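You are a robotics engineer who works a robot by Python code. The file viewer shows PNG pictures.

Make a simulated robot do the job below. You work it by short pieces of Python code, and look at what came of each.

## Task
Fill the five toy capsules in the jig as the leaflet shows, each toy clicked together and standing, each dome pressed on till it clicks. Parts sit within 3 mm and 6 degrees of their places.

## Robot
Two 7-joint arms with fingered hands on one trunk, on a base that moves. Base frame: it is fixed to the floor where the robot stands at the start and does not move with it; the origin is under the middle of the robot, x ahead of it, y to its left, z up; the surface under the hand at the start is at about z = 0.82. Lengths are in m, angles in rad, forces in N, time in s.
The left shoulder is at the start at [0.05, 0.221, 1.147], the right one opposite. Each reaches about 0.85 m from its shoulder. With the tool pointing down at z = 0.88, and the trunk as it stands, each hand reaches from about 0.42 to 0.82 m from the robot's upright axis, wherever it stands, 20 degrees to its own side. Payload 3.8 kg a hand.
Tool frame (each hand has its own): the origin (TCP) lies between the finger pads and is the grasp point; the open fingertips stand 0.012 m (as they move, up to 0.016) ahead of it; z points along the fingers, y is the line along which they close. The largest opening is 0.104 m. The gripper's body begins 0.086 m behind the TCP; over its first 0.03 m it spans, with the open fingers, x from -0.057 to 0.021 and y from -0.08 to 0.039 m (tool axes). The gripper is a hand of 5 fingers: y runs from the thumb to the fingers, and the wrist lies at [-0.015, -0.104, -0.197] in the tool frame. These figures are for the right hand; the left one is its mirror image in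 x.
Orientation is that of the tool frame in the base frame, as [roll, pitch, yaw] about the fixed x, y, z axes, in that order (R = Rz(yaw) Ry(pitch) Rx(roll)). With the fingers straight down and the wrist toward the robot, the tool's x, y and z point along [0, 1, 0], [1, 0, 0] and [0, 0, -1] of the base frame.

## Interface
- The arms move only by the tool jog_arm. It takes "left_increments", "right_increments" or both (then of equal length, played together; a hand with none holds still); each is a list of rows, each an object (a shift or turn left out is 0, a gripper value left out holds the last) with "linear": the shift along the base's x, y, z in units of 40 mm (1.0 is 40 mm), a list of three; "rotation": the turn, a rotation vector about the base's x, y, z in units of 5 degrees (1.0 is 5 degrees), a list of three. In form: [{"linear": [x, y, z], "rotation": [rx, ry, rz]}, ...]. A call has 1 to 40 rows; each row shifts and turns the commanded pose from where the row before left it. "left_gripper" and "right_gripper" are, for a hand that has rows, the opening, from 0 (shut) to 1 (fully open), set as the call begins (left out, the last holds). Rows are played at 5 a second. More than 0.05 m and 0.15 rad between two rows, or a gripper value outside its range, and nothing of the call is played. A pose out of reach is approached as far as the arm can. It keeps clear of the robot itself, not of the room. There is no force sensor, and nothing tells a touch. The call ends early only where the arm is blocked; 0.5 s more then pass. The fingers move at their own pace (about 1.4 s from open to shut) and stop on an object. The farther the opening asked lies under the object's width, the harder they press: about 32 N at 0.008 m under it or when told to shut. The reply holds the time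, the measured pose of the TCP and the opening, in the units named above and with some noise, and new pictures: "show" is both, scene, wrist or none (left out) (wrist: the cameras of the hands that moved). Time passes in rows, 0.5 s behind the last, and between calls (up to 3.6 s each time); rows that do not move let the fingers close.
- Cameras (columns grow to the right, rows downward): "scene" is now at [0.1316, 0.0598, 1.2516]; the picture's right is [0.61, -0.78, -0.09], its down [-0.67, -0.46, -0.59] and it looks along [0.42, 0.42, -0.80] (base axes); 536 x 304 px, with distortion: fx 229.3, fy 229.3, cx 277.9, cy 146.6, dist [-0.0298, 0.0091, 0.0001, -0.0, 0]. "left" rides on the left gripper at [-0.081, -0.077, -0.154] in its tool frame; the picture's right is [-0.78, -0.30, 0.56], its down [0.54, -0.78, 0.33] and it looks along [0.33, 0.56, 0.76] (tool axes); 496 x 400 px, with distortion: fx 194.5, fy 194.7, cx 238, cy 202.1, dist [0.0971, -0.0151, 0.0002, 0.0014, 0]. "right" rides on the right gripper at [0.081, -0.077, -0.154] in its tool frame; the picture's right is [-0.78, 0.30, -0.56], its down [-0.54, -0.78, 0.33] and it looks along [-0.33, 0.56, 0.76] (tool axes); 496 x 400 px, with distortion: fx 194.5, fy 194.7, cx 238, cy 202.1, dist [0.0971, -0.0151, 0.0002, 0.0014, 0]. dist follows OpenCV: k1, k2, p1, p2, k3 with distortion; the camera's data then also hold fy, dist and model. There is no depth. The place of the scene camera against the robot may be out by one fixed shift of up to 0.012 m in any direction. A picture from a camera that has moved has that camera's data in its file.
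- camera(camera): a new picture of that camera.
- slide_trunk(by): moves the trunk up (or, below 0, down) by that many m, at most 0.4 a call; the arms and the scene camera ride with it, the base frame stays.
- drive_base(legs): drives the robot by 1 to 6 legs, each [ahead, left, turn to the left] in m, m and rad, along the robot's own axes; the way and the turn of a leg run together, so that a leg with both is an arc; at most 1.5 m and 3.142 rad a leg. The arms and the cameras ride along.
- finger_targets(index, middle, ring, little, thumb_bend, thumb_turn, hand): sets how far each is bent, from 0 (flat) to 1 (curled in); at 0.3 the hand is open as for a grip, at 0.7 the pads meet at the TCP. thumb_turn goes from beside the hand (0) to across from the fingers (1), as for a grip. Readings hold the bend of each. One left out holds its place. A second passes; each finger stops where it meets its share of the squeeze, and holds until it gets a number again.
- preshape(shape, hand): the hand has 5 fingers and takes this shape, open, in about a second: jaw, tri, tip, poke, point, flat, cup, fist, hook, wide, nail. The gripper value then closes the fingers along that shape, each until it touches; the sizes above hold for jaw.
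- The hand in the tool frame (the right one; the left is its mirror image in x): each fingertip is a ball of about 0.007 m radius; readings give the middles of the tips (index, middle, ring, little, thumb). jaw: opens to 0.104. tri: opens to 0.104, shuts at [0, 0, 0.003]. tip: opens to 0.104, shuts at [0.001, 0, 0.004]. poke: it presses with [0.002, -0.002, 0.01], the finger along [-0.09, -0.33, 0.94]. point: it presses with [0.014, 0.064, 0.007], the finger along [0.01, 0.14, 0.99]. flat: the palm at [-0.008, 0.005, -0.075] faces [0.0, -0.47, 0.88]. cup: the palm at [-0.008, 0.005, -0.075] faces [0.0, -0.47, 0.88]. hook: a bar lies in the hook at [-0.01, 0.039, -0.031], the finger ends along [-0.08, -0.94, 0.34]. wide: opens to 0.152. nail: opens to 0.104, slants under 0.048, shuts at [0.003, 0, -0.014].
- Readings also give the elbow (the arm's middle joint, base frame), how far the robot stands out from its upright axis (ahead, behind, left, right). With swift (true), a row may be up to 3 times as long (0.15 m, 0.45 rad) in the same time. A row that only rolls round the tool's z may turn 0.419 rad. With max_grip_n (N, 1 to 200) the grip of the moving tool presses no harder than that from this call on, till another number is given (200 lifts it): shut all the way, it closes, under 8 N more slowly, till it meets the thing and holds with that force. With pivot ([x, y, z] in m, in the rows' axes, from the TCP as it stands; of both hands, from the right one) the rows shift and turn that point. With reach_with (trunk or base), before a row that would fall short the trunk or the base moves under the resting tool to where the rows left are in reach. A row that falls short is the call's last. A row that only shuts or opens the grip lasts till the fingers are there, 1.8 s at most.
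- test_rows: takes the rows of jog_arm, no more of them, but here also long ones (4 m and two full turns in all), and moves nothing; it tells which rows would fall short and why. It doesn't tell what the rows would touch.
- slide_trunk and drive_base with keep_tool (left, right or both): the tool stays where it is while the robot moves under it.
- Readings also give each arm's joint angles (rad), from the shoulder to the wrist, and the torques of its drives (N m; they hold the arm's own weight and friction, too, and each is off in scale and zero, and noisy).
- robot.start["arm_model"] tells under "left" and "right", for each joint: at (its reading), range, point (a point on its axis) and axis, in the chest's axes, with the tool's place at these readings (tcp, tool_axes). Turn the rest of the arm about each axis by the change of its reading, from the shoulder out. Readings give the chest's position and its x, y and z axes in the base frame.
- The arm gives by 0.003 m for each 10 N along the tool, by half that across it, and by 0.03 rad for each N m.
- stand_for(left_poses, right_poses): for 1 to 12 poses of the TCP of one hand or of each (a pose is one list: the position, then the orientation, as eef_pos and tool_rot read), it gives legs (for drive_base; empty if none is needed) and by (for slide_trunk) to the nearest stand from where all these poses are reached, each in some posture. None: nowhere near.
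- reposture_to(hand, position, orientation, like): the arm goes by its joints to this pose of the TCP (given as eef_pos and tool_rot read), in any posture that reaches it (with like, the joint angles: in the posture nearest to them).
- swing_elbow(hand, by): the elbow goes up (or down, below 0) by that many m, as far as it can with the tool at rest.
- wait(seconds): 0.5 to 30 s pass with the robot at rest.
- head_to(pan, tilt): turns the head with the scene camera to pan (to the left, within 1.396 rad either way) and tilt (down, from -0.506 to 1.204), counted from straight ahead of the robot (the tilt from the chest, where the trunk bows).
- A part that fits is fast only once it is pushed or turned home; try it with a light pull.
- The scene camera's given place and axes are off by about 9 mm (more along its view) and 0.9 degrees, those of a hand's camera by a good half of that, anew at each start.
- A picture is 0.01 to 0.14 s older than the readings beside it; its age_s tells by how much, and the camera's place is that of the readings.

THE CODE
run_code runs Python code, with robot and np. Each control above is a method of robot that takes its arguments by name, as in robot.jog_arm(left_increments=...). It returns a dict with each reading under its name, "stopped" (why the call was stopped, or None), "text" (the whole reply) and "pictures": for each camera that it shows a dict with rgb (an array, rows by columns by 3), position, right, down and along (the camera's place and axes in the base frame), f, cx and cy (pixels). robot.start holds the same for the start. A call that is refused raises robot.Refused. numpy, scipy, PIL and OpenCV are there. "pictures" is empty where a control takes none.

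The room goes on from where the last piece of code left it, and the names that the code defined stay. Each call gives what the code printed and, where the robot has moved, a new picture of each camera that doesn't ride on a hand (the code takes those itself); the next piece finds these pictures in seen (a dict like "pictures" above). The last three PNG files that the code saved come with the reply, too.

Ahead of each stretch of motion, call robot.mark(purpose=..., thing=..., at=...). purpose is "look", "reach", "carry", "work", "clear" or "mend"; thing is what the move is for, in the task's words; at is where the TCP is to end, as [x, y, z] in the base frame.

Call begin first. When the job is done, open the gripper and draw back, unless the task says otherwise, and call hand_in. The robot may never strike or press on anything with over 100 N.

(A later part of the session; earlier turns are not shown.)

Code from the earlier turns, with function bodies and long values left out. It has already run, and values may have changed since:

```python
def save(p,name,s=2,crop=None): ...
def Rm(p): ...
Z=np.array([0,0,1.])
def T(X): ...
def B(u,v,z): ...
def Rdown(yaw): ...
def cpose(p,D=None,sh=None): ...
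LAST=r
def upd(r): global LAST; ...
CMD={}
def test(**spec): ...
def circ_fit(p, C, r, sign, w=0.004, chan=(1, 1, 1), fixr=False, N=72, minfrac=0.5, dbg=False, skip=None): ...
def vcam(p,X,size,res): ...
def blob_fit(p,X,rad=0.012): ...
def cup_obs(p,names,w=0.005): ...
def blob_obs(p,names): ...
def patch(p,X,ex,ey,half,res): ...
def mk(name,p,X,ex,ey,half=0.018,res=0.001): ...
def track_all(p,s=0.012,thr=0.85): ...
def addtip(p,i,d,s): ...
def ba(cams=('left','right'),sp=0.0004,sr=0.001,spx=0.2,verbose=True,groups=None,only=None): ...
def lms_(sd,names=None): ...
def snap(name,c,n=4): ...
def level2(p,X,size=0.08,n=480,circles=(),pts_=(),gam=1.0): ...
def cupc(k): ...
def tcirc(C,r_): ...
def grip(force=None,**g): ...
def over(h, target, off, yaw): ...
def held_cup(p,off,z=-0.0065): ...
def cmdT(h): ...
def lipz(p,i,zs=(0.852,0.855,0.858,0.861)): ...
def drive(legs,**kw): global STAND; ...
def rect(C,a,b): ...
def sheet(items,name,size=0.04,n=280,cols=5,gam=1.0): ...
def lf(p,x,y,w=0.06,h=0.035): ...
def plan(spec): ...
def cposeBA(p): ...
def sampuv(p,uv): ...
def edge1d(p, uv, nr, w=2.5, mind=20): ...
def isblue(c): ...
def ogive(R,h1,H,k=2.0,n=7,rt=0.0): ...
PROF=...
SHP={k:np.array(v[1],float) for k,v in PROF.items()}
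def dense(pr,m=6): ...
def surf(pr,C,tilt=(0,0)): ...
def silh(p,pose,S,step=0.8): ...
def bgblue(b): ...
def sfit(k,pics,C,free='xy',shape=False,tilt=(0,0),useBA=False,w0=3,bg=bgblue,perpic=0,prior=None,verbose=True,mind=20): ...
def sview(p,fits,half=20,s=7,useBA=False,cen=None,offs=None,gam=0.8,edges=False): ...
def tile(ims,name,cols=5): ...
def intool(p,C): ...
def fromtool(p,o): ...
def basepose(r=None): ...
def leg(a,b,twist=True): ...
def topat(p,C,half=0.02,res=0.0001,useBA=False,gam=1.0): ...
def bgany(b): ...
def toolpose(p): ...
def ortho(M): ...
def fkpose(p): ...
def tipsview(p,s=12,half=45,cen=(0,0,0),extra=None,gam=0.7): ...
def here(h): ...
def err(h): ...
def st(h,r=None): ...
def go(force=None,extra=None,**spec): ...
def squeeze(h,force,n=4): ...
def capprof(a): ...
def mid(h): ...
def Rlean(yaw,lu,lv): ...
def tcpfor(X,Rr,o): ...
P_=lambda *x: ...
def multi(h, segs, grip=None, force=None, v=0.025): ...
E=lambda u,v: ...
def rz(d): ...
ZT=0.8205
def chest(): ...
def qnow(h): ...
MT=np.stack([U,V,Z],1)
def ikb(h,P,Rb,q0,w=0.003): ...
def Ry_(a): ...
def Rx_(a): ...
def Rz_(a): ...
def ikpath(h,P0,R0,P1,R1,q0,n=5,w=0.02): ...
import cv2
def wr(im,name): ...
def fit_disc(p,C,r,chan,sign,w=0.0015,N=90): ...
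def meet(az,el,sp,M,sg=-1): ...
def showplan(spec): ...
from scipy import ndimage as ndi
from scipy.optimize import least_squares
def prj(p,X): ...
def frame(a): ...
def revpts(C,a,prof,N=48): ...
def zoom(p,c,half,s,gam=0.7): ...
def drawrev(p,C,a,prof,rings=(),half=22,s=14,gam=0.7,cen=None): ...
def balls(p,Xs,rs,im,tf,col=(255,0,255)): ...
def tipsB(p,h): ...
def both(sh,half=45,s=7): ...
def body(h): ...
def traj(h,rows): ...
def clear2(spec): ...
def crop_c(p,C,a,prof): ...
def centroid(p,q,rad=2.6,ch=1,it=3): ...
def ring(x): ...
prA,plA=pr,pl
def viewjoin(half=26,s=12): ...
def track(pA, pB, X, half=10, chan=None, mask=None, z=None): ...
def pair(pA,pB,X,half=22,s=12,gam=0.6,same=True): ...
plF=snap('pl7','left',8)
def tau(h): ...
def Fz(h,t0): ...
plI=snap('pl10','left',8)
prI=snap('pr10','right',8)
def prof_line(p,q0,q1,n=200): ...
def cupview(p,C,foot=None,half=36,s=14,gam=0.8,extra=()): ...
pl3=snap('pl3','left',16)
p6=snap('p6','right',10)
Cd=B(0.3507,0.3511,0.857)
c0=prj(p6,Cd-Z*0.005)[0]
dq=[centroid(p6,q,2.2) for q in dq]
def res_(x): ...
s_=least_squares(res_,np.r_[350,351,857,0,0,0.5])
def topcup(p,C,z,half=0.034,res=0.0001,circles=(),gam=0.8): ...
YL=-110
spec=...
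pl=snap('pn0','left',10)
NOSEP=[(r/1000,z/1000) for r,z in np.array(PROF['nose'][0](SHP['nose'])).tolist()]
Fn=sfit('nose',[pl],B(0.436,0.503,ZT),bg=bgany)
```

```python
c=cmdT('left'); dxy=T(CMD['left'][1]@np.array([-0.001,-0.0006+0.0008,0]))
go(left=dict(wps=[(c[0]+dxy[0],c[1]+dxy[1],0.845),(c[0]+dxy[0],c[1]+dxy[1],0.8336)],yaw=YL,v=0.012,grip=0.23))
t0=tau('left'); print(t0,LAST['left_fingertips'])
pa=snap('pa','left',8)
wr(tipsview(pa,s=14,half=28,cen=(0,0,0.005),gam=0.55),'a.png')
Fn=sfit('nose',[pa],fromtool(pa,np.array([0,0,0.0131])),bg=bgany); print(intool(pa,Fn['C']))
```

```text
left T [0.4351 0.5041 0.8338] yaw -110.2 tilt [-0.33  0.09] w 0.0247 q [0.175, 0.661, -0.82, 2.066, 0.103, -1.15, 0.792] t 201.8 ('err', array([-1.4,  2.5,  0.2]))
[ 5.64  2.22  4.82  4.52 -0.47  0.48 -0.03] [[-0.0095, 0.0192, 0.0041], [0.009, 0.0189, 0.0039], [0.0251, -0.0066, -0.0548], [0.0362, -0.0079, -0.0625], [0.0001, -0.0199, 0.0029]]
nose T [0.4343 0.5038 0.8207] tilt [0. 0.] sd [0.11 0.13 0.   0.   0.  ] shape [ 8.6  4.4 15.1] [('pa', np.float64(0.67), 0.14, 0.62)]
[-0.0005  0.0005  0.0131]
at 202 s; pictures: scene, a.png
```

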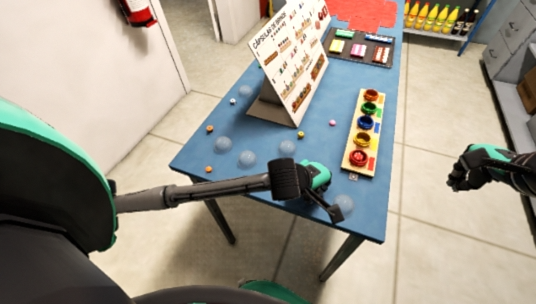

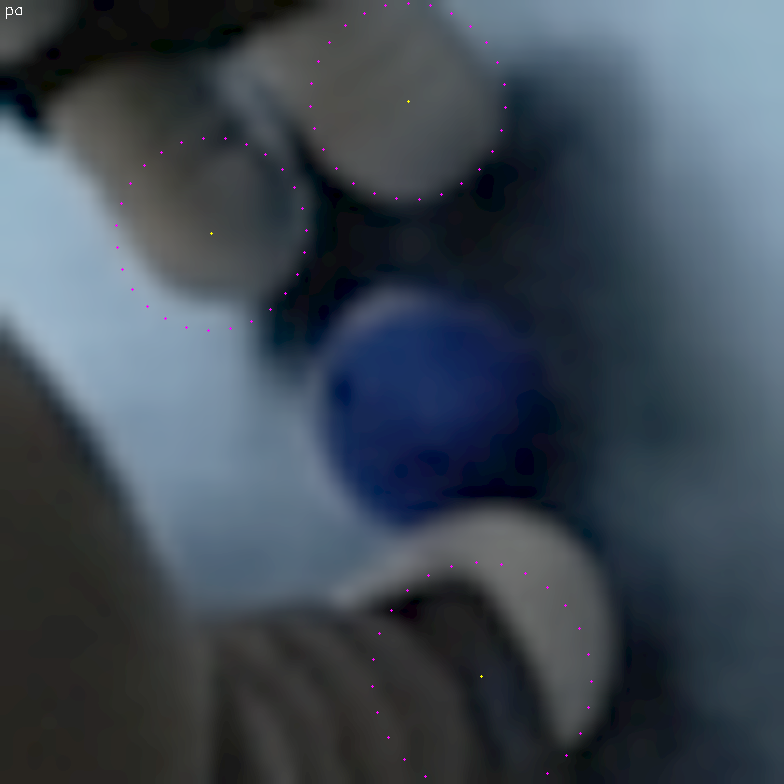

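```python
grip(force=1.5,left=0.0)
pb=snap('pb','left',8)
c=cmdT('left')
go(left=dict(wps=[(c[0],c[1],c[2]+0.0035)],yaw=YL,v=0.003))
print(LAST['left_fingertips'])
pc=snap('pc','left',8)
tile([tipsview(p,s=12,half=26,cen=(0,0,0.005),gam=0.5) for p in (pb,pc)],'a.png',2)
```

```text
left T [0.435  0.5042 0.8337] yaw -110.2 tilt [-0.33  0.1 ] w 0.0071 q [0.175, 0.661, -0.82, 2.066, 0.103, -1.152, 0.792] t 203.2 ('err', array([-1.5,  2.5,  0.1]))
   tips [[-0.0099, 0.0084, 0.0036], [0.009, 0.0115, 0.0045], [-0.0003, -0.0124, 0.0037]]
left T [0.4351 0.5033 0.8363] yaw -110.2 tilt [-0.38  0.04] w 0.0067 q [0.176, 0.663, -0.819, 2.073, 0.106, -1.159, 0.791] t 204.0 ('err', array([-1.4,  1.7, -0.8]))
[[-0.0077, 0.0072, 0.0044], [0.0086, 0.0113, 0.0044], [0.0246, -0.0065, -0.0579], [0.0374, -0.0079, -0.0637], [-0.0003, -0.0124, 0.0037]]
at 204 s; pictures: scene, a.png
```

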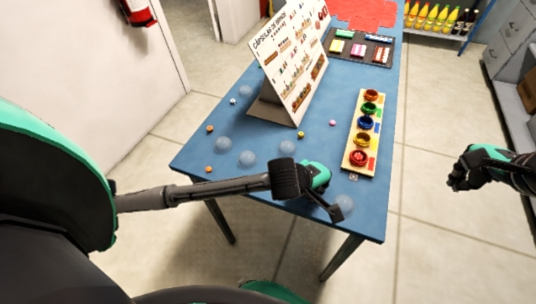

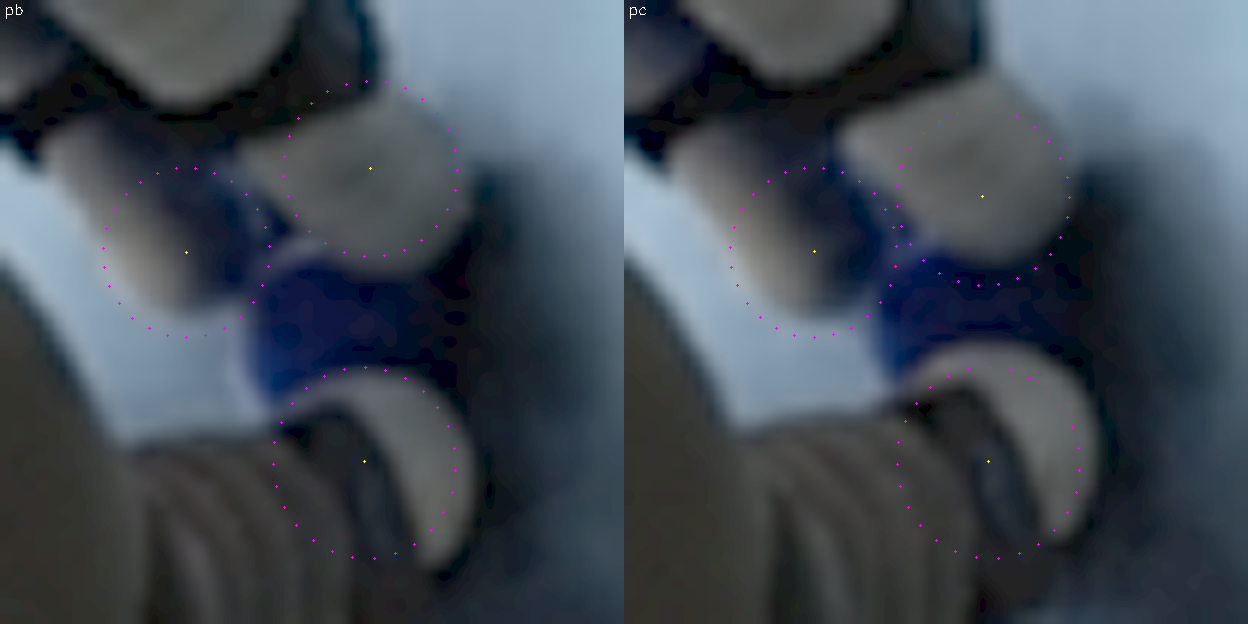

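```python
c=cmdT('left')
go(left=dict(wps=[(c[0],c[1],c[2]+0.004)],yaw=YL,v=0.003))
print(LAST['left_fingertips'])
pd_=snap('pd','left',8); pr=snap('pr','right',8)
tile([tipsview(p,s=12,half=26,cen=(0,0,0.005),gam=0.5) for p in (pc,pd_)],'a.png',2)
wr(zoom(pr,prj(pr,B(0.435,0.504,0.83))[0],30,12,0.6)[0],'b.png')
```

```text
left T [0.4367 0.5033 0.8419] yaw -110.1 tilt [-0.23  0.03] w 0.0053 q [0.18, 0.665, -0.813, 2.084, 0.113, -1.168, 0.787] t 204.9 ('err', array([0.2, 1.7, 0.8]))
[[-0.0077, 0.0072, 0.0044], [0.009, 0.0099, 0.0041], [0.0246, -0.0065, -0.0579], [0.0374, -0.0079, -0.0637], [0.0003, -0.0119, 0.0027]]
at 205 s; pictures: scene, a.png, b.png
```

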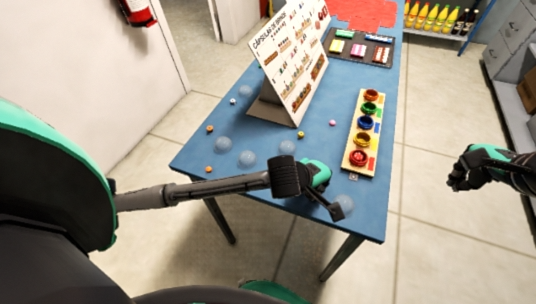

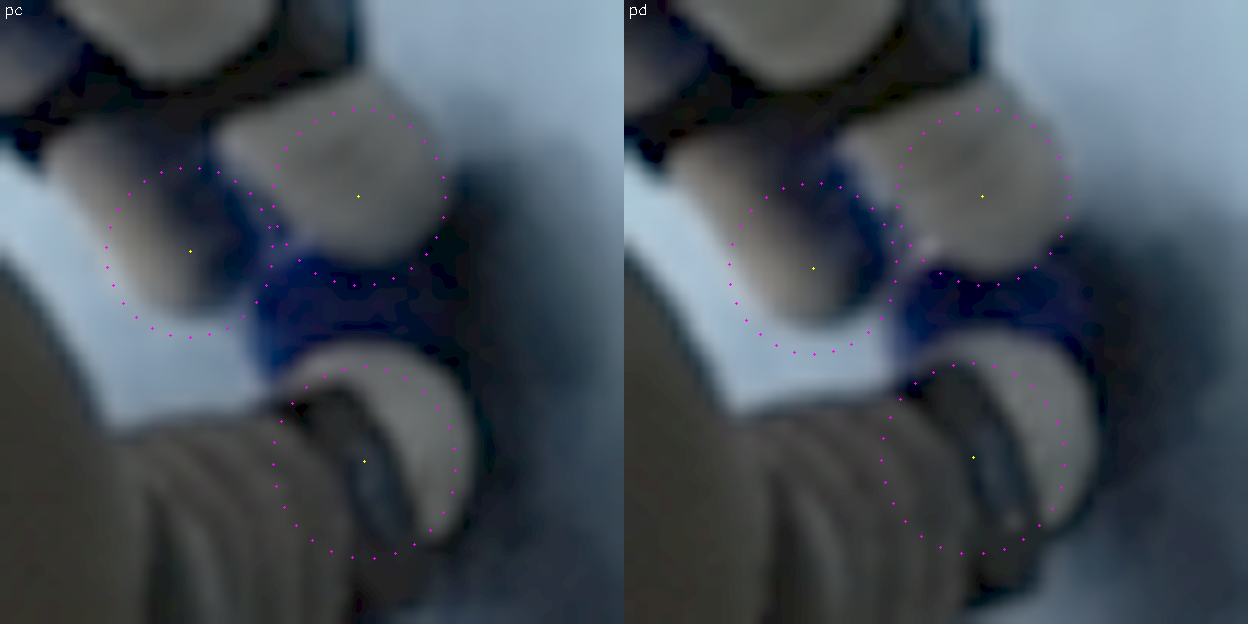

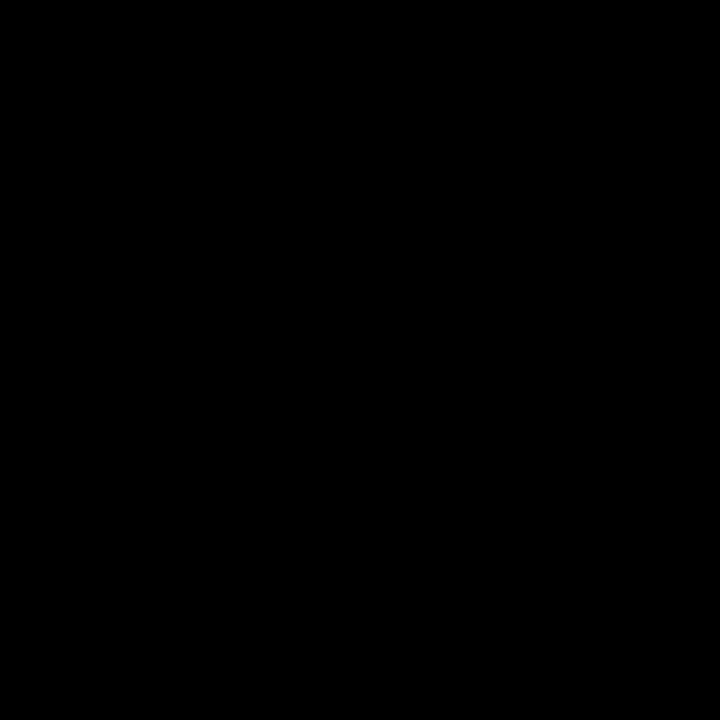

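```python
pe=snap('pe','left',4)
robot.mark(purpose='mend',thing='blue rocket nose (slides in the grip)',at=B(0.436,0.503,0.838).tolist())
c=cmdT('left')
go(left=dict(wps=[(c[0],c[1],c[2]-0.003)],yaw=YL,v=0.003))
print(LAST['left_fingertips'])
pf=snap('pf','left',4)
grip(left=0.23)
pg=snap('pg','left',8)
tile([tipsview(p,s=8,half=26,cen=(0,0,0.005),gam=0.5) for p in (pe,pf,pg)],'a.png',3)
```

```text
left T [0.4356 0.5033 0.8384] yaw -110.2 tilt [-0.22  0.09] w 0.0065 q [0.178, 0.663, -0.815, 2.077, 0.11, -1.162, 0.789] t 205.6 ('err', array([-0.9,  1.6,  0.3]))
[[-0.0077, 0.0072, 0.0044], [0.009, 0.0099, 0.0041], [0.0246, -0.0065, -0.0579], [0.0374, -0.0079, -0.0637], [-0.0016, -0.0101, 0.0028]]
left T [0.4355 0.5034 0.8384] yaw -110.2 tilt [-0.23  0.09] w 0.0248 q [0.178, 0.663, -0.815, 2.077, 0.11, -1.162, 0.789] t 207.0 ('err', array([-1. ,  1.8,  0.3]))
   tips [[-0.009, 0.0187, 0.0042], [0.0092, 0.0191, 0.0042], [0.0006, -0.0199, 0.0031]]
at 207 s; pictures: scene, a.png
```

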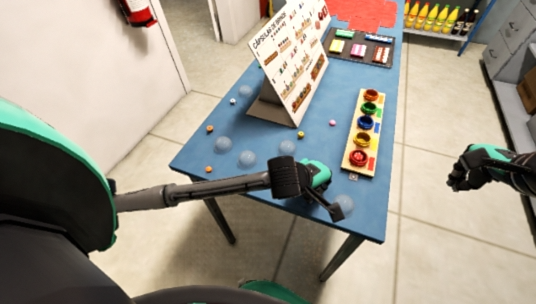

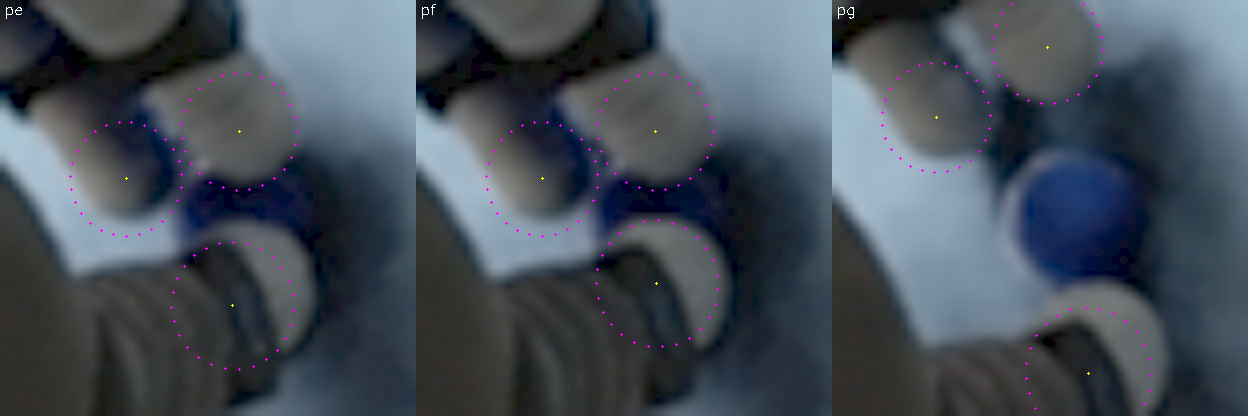

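```python
ims=[]
for p,C in ((plF,B(0.436,0.504,ZT)),(plI,B(0.436,0.504,ZT)),(pl3,B(0.436,0.504,ZT)),(prA,B(0.436,0.504,ZT)),(p6,B(0.436,0.504,ZT)),(prI,B(0.436,0.504,ZT))):
    try:
        ims.append(level2(p,C+Z*0.008,size=0.04,n=400,gam=0.7))
        o=cpose(p)[0]-C; print(np.degrees(np.arctan2(o[2],np.hypot(*o[:2]))).round(1),np.linalg.norm(o).round(3))
    except Exception as e: print(e)
tile(ims,'a.png',3)
```

```text
37.7 0.32
37.9 0.32
37.8 0.319
71.1 0.212
72.8 0.236
69.8 0.202
at 207 s; pictures: a.png
```

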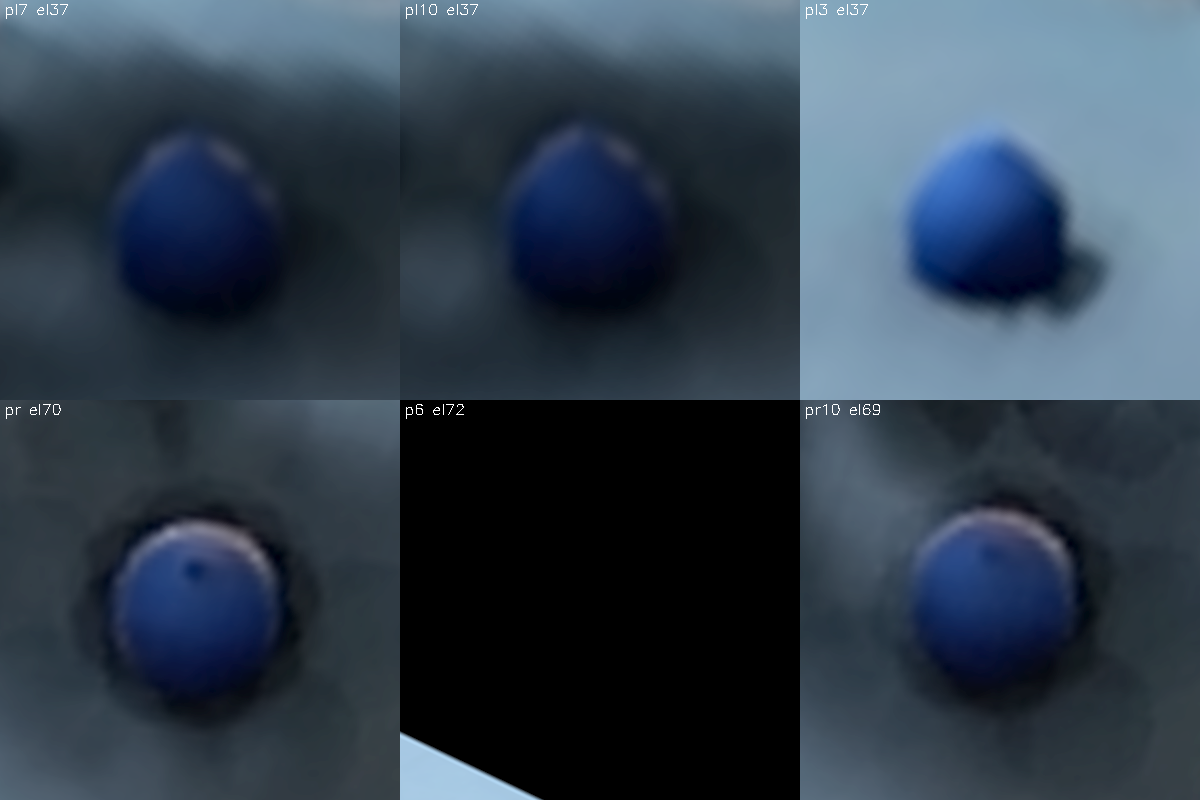

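```python
def edge_v(p,u0,u1,v0=0.5556,w=0.012,z=ZT):
    out=[]
    for u in np.linspace(u0,u1,9):
        vs=np.arange(v0-w,v0+w,0.0001); P=np.array([B(u,v,z) for v in vs]); q=prj(p,P)
        I=np.stack([ndi.map_coordinates(p['rgb'][...,k].astype(float),[q[:,1],q[:,0]],order=1) for k in range(3)],1)
        g=np.gradient(ndi.gaussian_filter1d(I[:,2]+I[:,1]*0.5,6)); out.append((round(u,3),round(vs[np.argmin(g)]*1000,1)))
    return out
print(edge_v(pg,0.30,0.50))
print(edge_v(pl,0.30,0.50))
Fn=sfit('nose',[pg],B(0.436,0.502,ZT),bg=bgany); print(intool(pg,Fn['C']))
im=topat(pg,B(0.42,0.53,ZT),half=0.06,res=0.0002,gam=0.6).copy()
cv2.line(im,(int(300-(0.5556-0.53)/0.0002),0),(int(300-(0.5556-0.53)/0.0002),600),(0,255,0),1)
tile([im,drawrev(pg,Fn['C'],Z,NOSEP,half=15,s=20,gam=0.6)],'a.png',2)
for ln in (0.2,0.27):
    test(left=dict(wps=[(0.44,0.552,0.833)],R=Rlean(-95,0,ln)))
    print(MT.T@Rlean(-95,0,ln))
```

```text
[(np.float64(0.3), np.float64(553.3)), (np.float64(0.325), np.float64(553.2)), (np.float64(0.35), np.float64(553.5)), (np.float64(0.375), np.float64(553.7)), (np.float64(0.4), np.float64(554.1)), (np.float64(0.425), np.float64(554.1)), (np.float64(0.45), np.float64(558.8)), (np.float64(0.475), np.float64(566.9)), (np.float64(0.5), np.float64(554.5))]
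[(np.float64(0.3), np.float64(551.8)), (np.float64(0.325), np.float64(552.0)), (np.float64(0.35), np.float64(552.4)), (np.float64(0.375), np.float64(552.5)), (np.float64(0.4), np.float64(553.1)), (np.float64(0.425), np.float64(553.1)), (np.float64(0.45), np.float64(557.4)), (np.float64(0.475), np.float64(562.2)), (np.float64(0.5), np.float64(553.5))]
nose T [0.4347 0.5025 0.8205] tilt [0. 0.] sd [0.1  0.14 0.   0.   0.  ] shape [ 8.6  4.4 15.1] [('pg', np.float64(0.77), 0.03, 0.66)]
[-0.0004  0.0011  0.0179]
4 rows: ['every row is in reach']
[[ 0.9962 -0.0872  0.    ]
 [-0.0855 -0.9768 -0.1961]
 [ 0.0171  0.1954 -0.9806]]
6 rows: ['every row is in reach']
[[ 0.9962 -0.0872 -0.    ]
 [-0.0841 -0.9618 -0.2607]
 [ 0.0227  0.2597 -0.9654]]
at 207 s; pictures: scene, a.png
```

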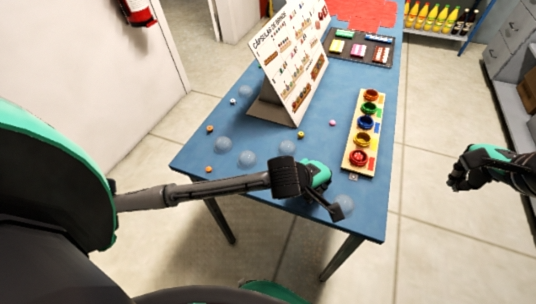

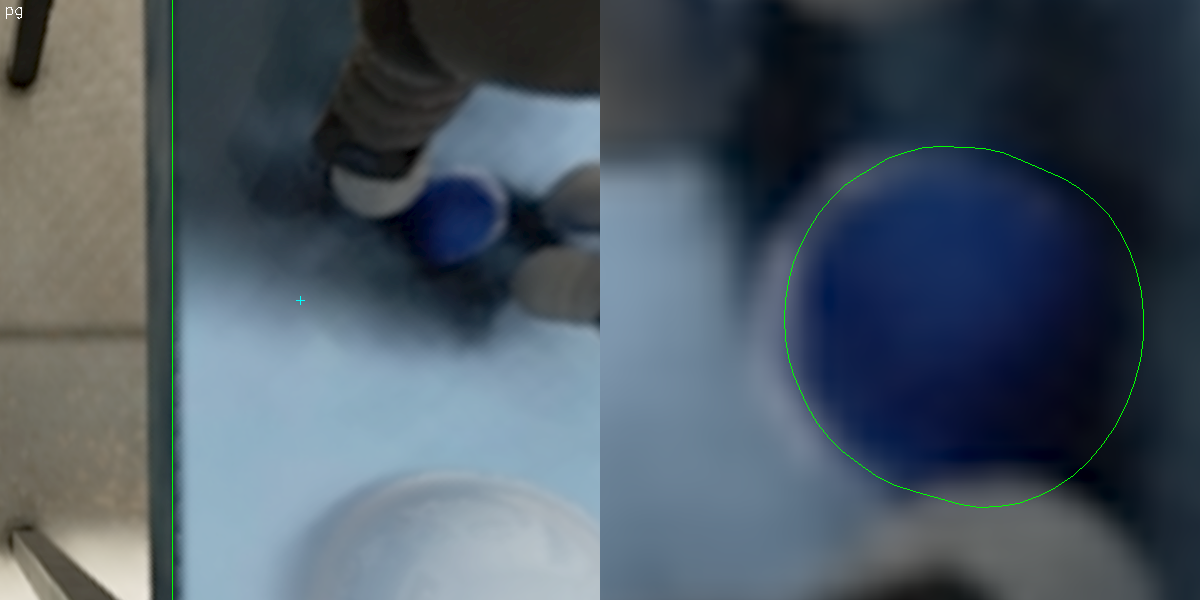

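```python
robot.mark(purpose='mend',thing='blue rocket nose: slide it to the edge for a lower grip',at=B(0.438,0.546,0.834).tolist())
c=cmdT('left'); print(c)
go(left=dict(wps=[(c[0],c[1]+0.001,0.8346)],yaw=YL,v=0.003,grip=0.14),force=1.5)
print(LAST['left_fingertips'])
go(left=dict(wps=[(c[0]+0.002,0.5440,0.8346)],yaw=-95,v=0.007))
print(LAST['left_fingertips'])
pa=snap('pa','left',10)
print(edge_v(pa,0.30,0.50))
im=topat(pa,B(0.435,0.54,ZT),half=0.03,res=0.0001,gam=0.55).copy()
tile([im,tipsview(pa,s=12,half=25,cen=(0,0,0.005),gam=0.5)],'a.png',2)
```

```text
[0.4365 0.5017 0.8381]
left T [0.4346 0.5048 0.8348] yaw -110.2 tilt [-0.28  0.02] w 0.0154 q [0.171, 0.663, -0.817, 2.072, 0.101, -1.154, 0.792] t 208.4 ('err', array([-1.8,  2.2,  0.2]))
[[-0.0091, 0.0143, 0.0043], [0.0089, 0.0157, 0.0028], [0.0258, -0.0065, -0.0555], [0.0364, -0.0081, -0.0609], [-0.001, -0.0151, 0.0027]]
left T [0.4376 0.5465 0.8357] yaw -94.8 tilt [0.06 0.38] w 0.0156 q [0.049, 0.586, -0.843, 2.157, -0.161, -1.365, 1.052] t 210.3 ('err', array([-0.9,  2.5,  1.1]))
[[-0.0091, 0.0143, 0.0043], [0.0089, 0.0157, 0.0028], [0.0258, -0.0065, -0.0555], [0.0364, -0.0081, -0.0609], [-0.001, -0.0151, 0.0027]]
[(np.float64(0.3), np.float64(553.0)), (np.float64(0.325), np.float64(553.0)), (np.float64(0.35), np.float64(553.7)), (np.float64(0.375), np.float64(554.3)), (np.float64(0.4), np.float64(554.4)), (np.float64(0.425), np.float64(554.5)), (np.float64(0.45), np.float64(548.2)), (np.float64(0.475), np.float64(560.3)), (np.float64(0.5), np.float64(563.0))]
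at 210 s; pictures: scene, a.png
```

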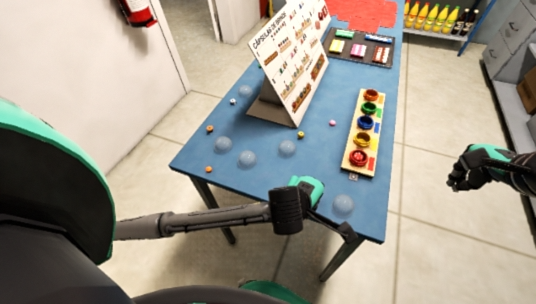

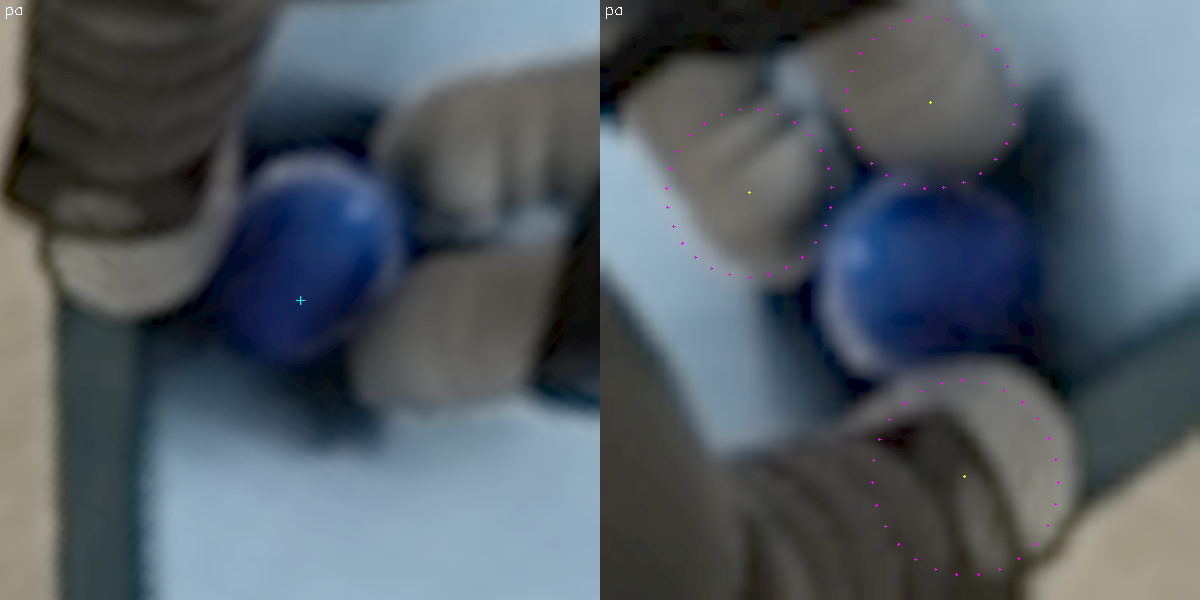

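```python
t0=tau('left')
c=cmdT('left'); RN=Rdown(np.radians(-95))@Rx_(-11)
go(left=dict(wps=[(c[0]-0.0003,c[1]+0.0025,0.8325),(c[0]-0.0003,c[1]+0.003,0.8283)],R=RN,v=0.002,w=0.04))
print(LAST['left_fingertips'],tau('left'),t0,Fz('left',t0))
pb=snap('pb','left',10)
print(edge_v(pb,0.30,0.50))
im=topat(pb,B(0.435,0.54,ZT),half=0.03,res=0.0001,gam=0.55).copy()
tile([im,tipsview(pb,s=12,half=25,cen=(0,0,0.005),gam=0.5)],'a.png',2)
```

```text
left T [0.437  0.5487 0.8306] yaw -95.1 tilt [ -0.98 -11.13] w 0.0156 q [-0.044, 0.623, -0.906, 2.157, -0.469, -1.225, 1.201] t 212.0 ('err', array([-1.2,  1.7,  2.3]))
[[-0.0091, 0.0143, 0.0043], [0.0086, 0.0148, 0.0042], [0.0258, -0.0065, -0.0555], [0.0364, -0.0081, -0.0609], [-0.001, -0.0151, 0.0027]] [ 3.35  1.32  2.27  3.67 -0.54 -0.01 -0.03] [ 4.87  0.82  3.08  4.26 -0.69  0.21 -0.07] 2.2
[(np.float64(0.3), np.float64(552.2)), (np.float64(0.325), np.float64(552.3)), (np.float64(0.35), np.float64(552.9)), (np.float64(0.375), np.float64(552.7)), (np.float64(0.4), np.float64(553.0)), (np.float64(0.425), np.float64(552.7)), (np.float64(0.45), np.float64(550.7)), (np.float64(0.475), np.float64(566.7)), (np.float64(0.5), np.float64(566.9))]
at 212 s; pictures: scene, a.png
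```

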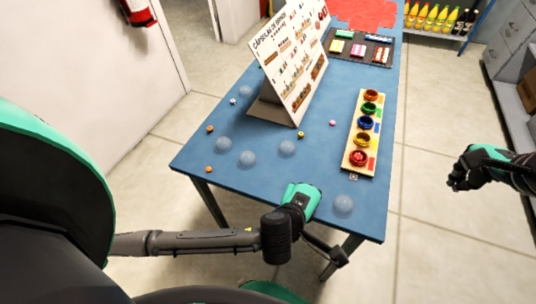

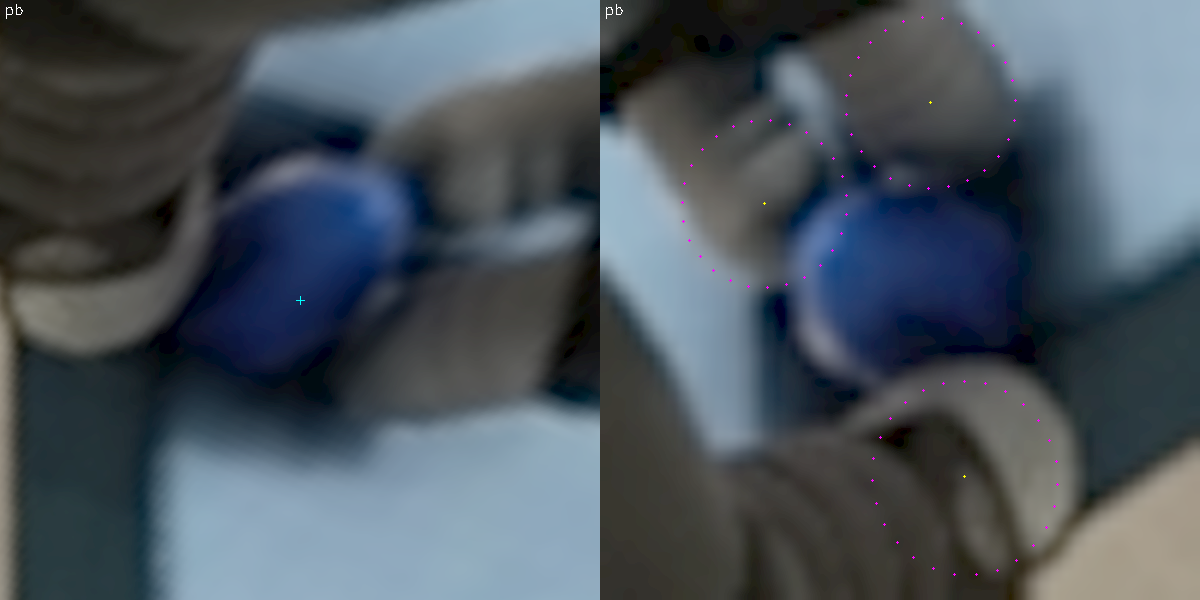

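```python
c=cmdT('left')
go(left=dict(wps=[(c[0],c[1]+0.001,0.8293)],R=RN,v=0.002))
grip(force=1.5,left=0.0)
pc=snap('pc','left',8)
print(Fz('left',t0))
c=cmdT('left')
go(left=dict(wps=[(c[0],c[1],c[2]+0.004)],R=RN,v=0.003))
print(LAST['left_fingertips'],LAST['left_grip_width'])
pd_=snap('pd','left',8)
tile([tipsview(p,s=12,half=25,cen=(0,0,0.005),gam=0.5) for p in (pc,pd_)],'a.png',2)
```

```text
left T [0.4369 0.5491 0.8311] yaw -95.0 tilt [ -0.93 -11.15] w 0.0153 q [-0.045, 0.621, -0.908, 2.159, -0.471, -1.229, 1.201] t 212.4 ('err', array([-1.3,  1.1,  1.8]))
left T [0.4373 0.5489 0.8296] yaw -95.1 tilt [ -0.84 -11.05] w 0.011 q [-0.044, 0.621, -0.908, 2.159, -0.471, -1.229, 1.199] t 213.4 ('err', array([-0.9,  0.9,  0.3]))
   tips [[-0.0074, 0.0122, 0.0036], [0.0079, 0.012, 0.0039], [0.0001, -0.0142, 0.0031]]
3.0
left T [0.4376 0.5501 0.8333] yaw -95.1 tilt [ -0.86 -10.89] w 0.0103 q [-0.045, 0.623, -0.904, 2.169, -0.464, -1.236, 1.192] t 214.3 ('err', array([-0.6,  2.1, -0. ]))
[[-0.0074, 0.0122, 0.0036], [0.0079, 0.012, 0.0039], [0.0246, -0.0075, -0.0581], [0.0374, -0.0079, -0.0625], [-0.0011, -0.014, 0.0026]] 0.0103
at 214 s; pictures: scene, a.png
```

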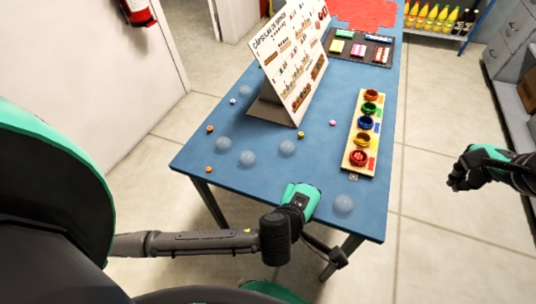

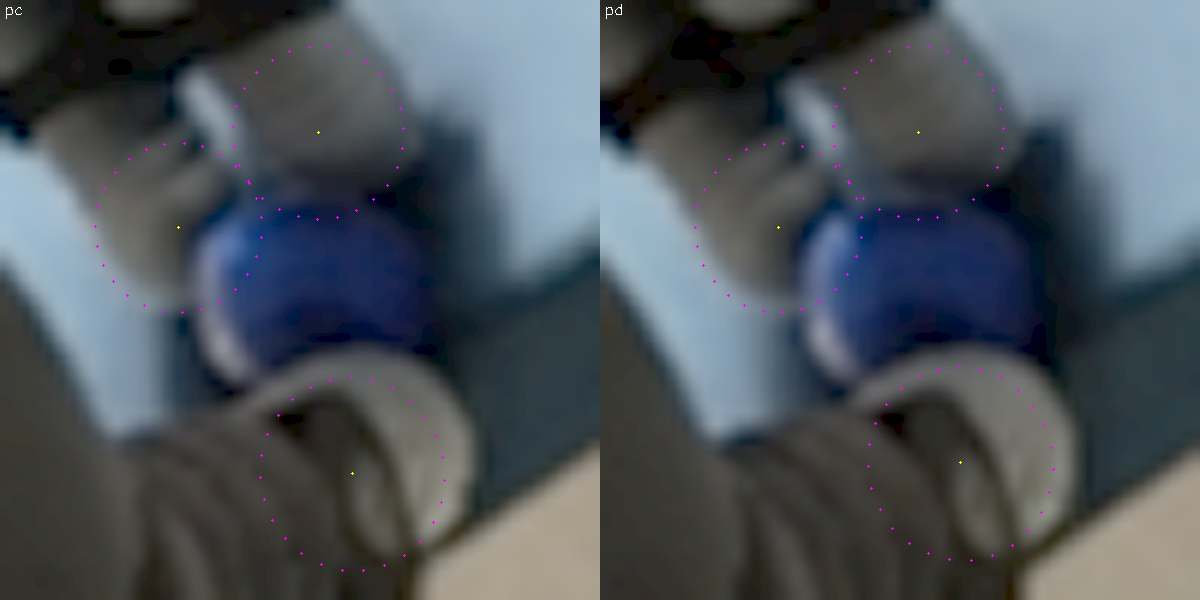

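```python
robot.mark(purpose='carry',thing='blue nose to the rocket body',at=B(0.82,0.246,0.86).tolist())
c=cmdT('left')
go(left=dict(wps=[(c[0],c[1]-0.001,0.840),(0.447,0.475,0.8405)],R=RN,v=0.02,blend=0.006))
print(LAST['left_fingertips'],LAST['left_grip_width'])
pe=snap('pe','left',8)
tile([tipsview(p,s=12,half=25,cen=(0,0,0.005),gam=0.5) for p in (pd_,pe)],'a.png',2)
```

```text
left T [0.4464 0.4766 0.8399] yaw -95.0 tilt [ -0.92 -10.94] w 0.0114 q [0.108, 0.604, -0.824, 2.049, -0.274, -1.176, 1.101] t 216.0 ('err', array([-0.6,  1.6, -0.6]))
[[-0.0074, 0.0122, 0.0036], [0.0079, 0.012, 0.0039], [0.0246, -0.0075, -0.0581], [0.036, -0.0083, -0.0642], [0.0003, -0.014, 0.0027]] 0.0114
at 216 s; pictures: scene, a.png
```

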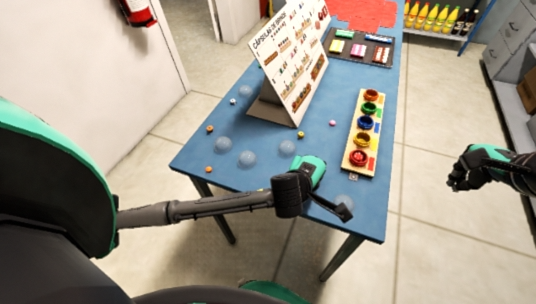

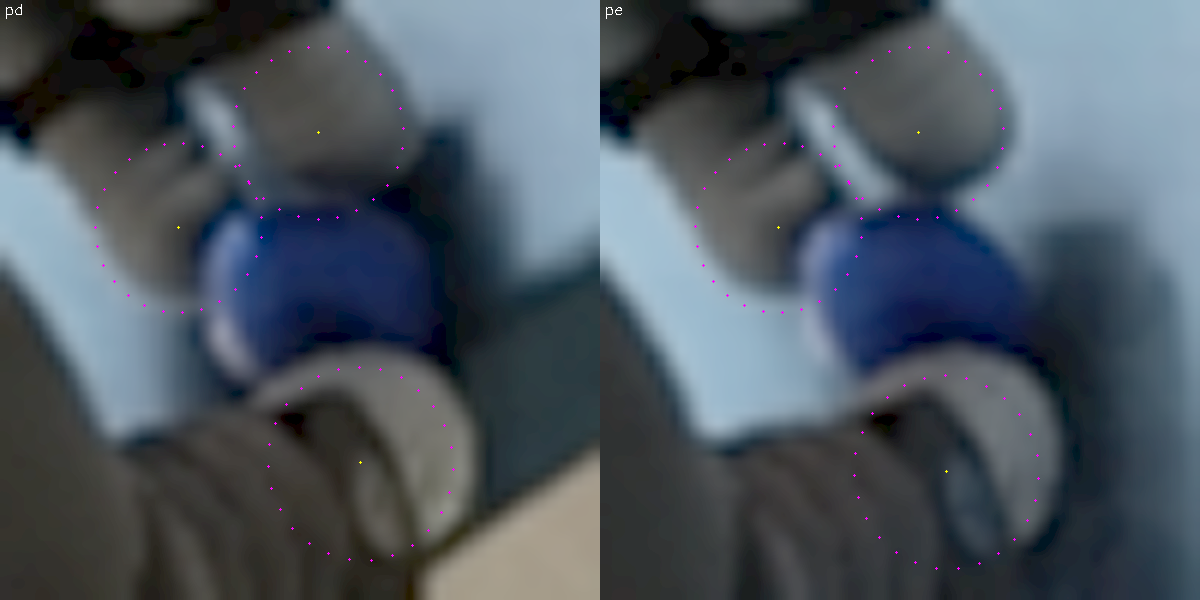

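```python
pe=snap('pe','left',16)
def ogive(r=8.1,zc=5.4,H=16.0,n=8):
    L=H-zc; Rho=(r*r+L*L)/(2*r); s=np.linspace(0,L,n+1)[1:]
    return [(r/1000,0),(r/1000,zc/1000)]+[(max(np.sqrt(Rho**2-x*x)-(Rho-r),0.05)/1000,(zc+x)/1000) for x in s]
NOSE2=ogive()
def nose_in(p,tilt,hc,y=0.0012,x=0.0):
    t,Rr=toolpose(p); a=Rr@np.array([0,np.sin(np.radians(tilt)),-np.cos(np.radians(tilt))])
    return t+Rr@np.array([x,y,0.0035])-a*hc,a
cen=prj(pe,fromtool(pe,np.array([0,0,0.002])))[0]
ims=[]
for tilt,hc in [(0,0.005),(11,0.005),(20,0.005)]:
    C,a=nose_in(pe,tilt,hc); ims.append(drawrev(pe,C,a,NOSE2,rings=[(0.0003,0.016),(0.0081,0)],half=14,s=15,gam=0.5,cen=cen))
C=fromtool(pa,np.array([0,0.0042,0.0145])); 
ims.append(drawrev(pa,C,Z,NOSE2,rings=[(0.0003,0.016),(0.0081,0)],half=14,s=15,gam=0.5))
C=fromtool(pg,np.array([0.0,0.0015,0.0179])); 
ims.append(drawrev(pg,C,Z,NOSE2,rings=[(0.0003,0.016),(0.0081,0)],half=14,s=15,gam=0.5))
C=B(0.4345,0.5035,ZT); 
ims.append(drawrev(pl3,C,Z,NOSE2,rings=[(0.0003,0.016),(0.0081,0)],half=14,s=15,gam=0.5))
tile(ims,'a.png',3)
```

```text
at 216 s; pictures: a.png
```

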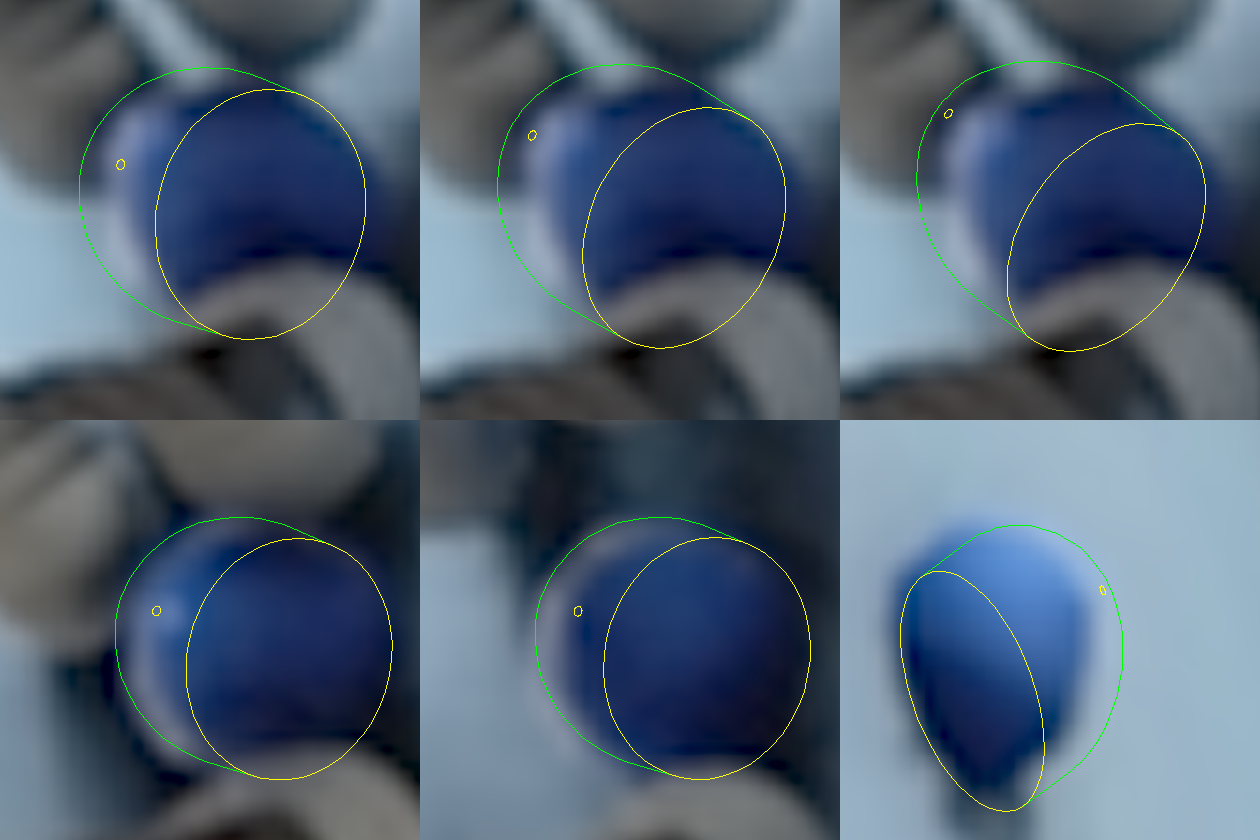

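```python
spec=dict(left=dict(wps=[(0.46,0.45,0.872),(0.52,0.43,0.882),(0.74,0.40,0.884),(0.805,0.33,0.882),(0.82,0.246,0.878)],R=RN,v=0.032,blend=0.04))
test(**spec)
go(**spec)
print(LAST['left_fingertips'],LAST['left_grip_width'])
pf=snap('pf','left',12)
tile([tipsview(pf,s=8,half=40,cen=(0,0,0.02),gam=0.6),tipsview(pe,s=8,half=40,cen=(0,0,0.02),gam=0.6)],'a.png',2)
save(pf,'b.png',2)
```

```text
18 rows: ['every row is in reach']
left T [0.8193 0.2472 0.8786] yaw -95.1 tilt [ -1.03 -10.97] w 0.0105 q [0.611, 1.004, -0.688, 1.084, 1.244, -0.496, -0.106] t 220.0 ('err', array([-0.7,  1.2,  0.6]))
[[-0.0076, 0.0115, 0.0041], [0.0079, 0.012, 0.0039], [0.0246, -0.0075, -0.0581], [0.036, -0.0083, -0.0642], [-0.0014, -0.0141, 0.0031]] 0.0105
at 220 s; pictures: scene, a.png, b.png
```

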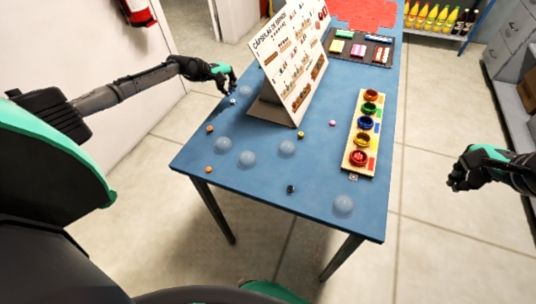

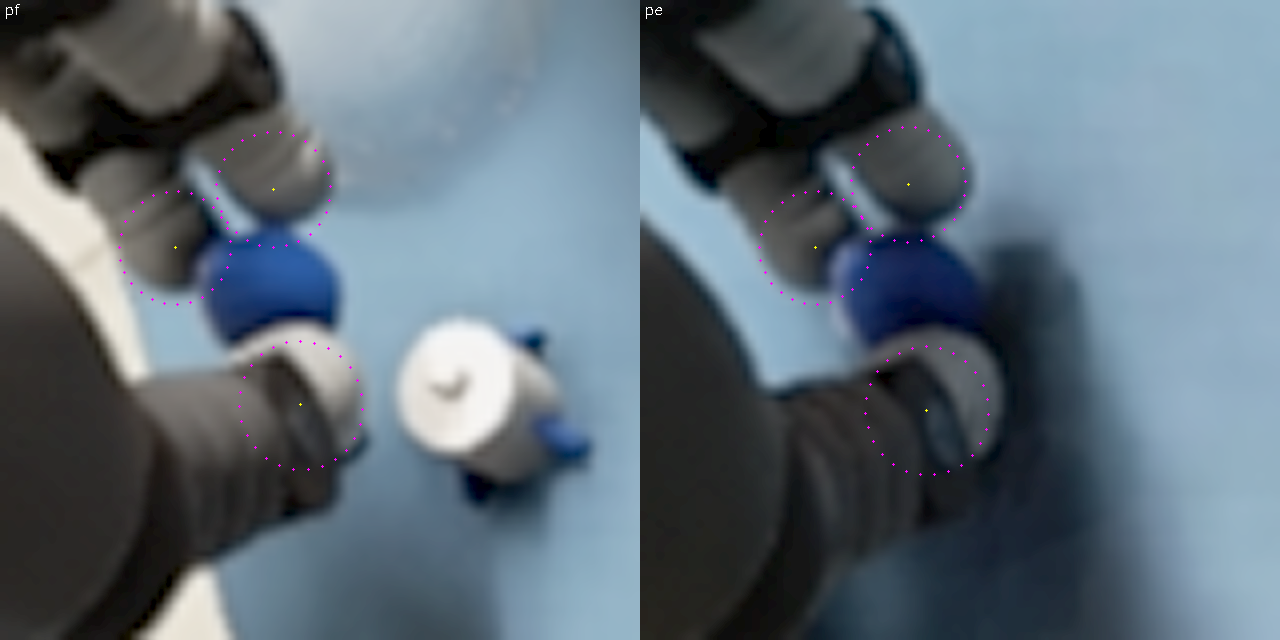

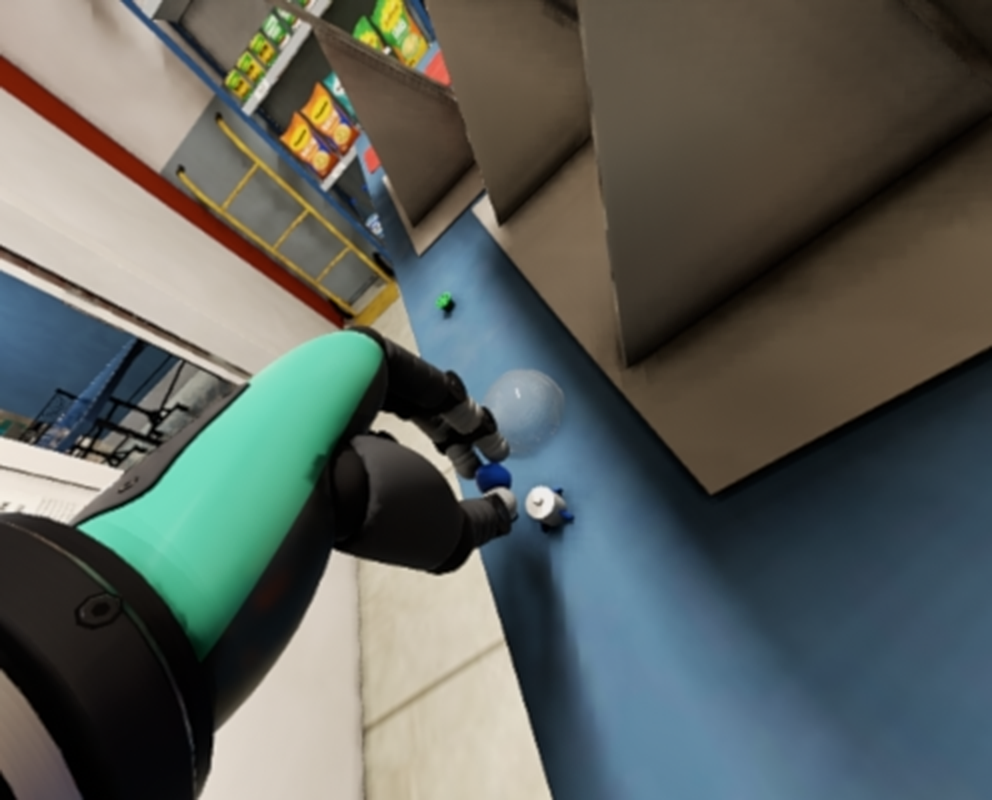

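```python
ims=[]
for z in (ZT,ZT+0.018):
    im=topat(pf,B(0.82,0.246,z),half=0.025,res=0.00008,gam=0.8).copy(); ims.append(im)
for z in (0.016,0.018,0.020,0.022):
    f_=circ_fit(pf,B(0.82,0.246,ZT+z),0.0085,-1,w=0.004,chan=(1,0,0)); print(z,T(f_[0]),np.round(f_[1:],5))
ims.append(level2(pf,B(0.82,0.246,ZT+0.01),size=0.05,n=625,gam=0.8))
tile(ims,'a.png',3)
```

```text
Traceback (most recent call last):
  File "code146", line 6, in <module>
    f_=circ_fit(pf,B(0.82,0.246,ZT+z),0.0085,-1,w=0.004,chan=(1,0,0)); print(z,T(f_[0]),np.round(f_[1:],5))
                                                                                 ~~^^^
TypeError: 'NoneType' object is not subscriptable
at 220 s; pictures: none, as the robot has not moved
```

```python
c0=prj(pf,fromtool(pf,np.array([0,0,0.02])))[0]
qt=c0+(np.array([457,386])-320)/8
def onlevel(p,q,z):
    s=least_squares(lambda x:prj(p,B(x[0],x[1],z))[0]-q,T(toolpose(p)[0])[:2]); return B(s.x[0],s.x[1],z)
for z in (0.016,0.018,0.020,0.022):
    f_=circ_fit(pf,onlevel(pf,qt,ZT+z),0.0085,-1,w=0.003,chan=(1,0,0),minfrac=0.3); print(z,T(f_[0]),np.round(f_[1:],5))
ims=[topat(pf,B(0.815,0.25,z),half=0.025,res=0.00008,gam=0.8).copy() for z in (ZT,)]
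ims.append(level2(pf,onlevel(pf,qt,ZT+0.018)-Z*0.008,size=0.05,n=625,gam=0.8))
tile(ims,'a.png',2)
```

```text
0.016 [0.8137 0.2472 0.8365] [0.0087 0.0001 0.9583]
0.018 [0.813  0.2484 0.8385] [0.0086 0.0001 0.9583]
0.02 [0.8123 0.2496 0.8405] [0.0085 0.0001 0.9583]
0.022 [0.8116 0.2508 0.8425] [0.0084 0.0001 0.9583]
at 220 s; pictures: a.png
```

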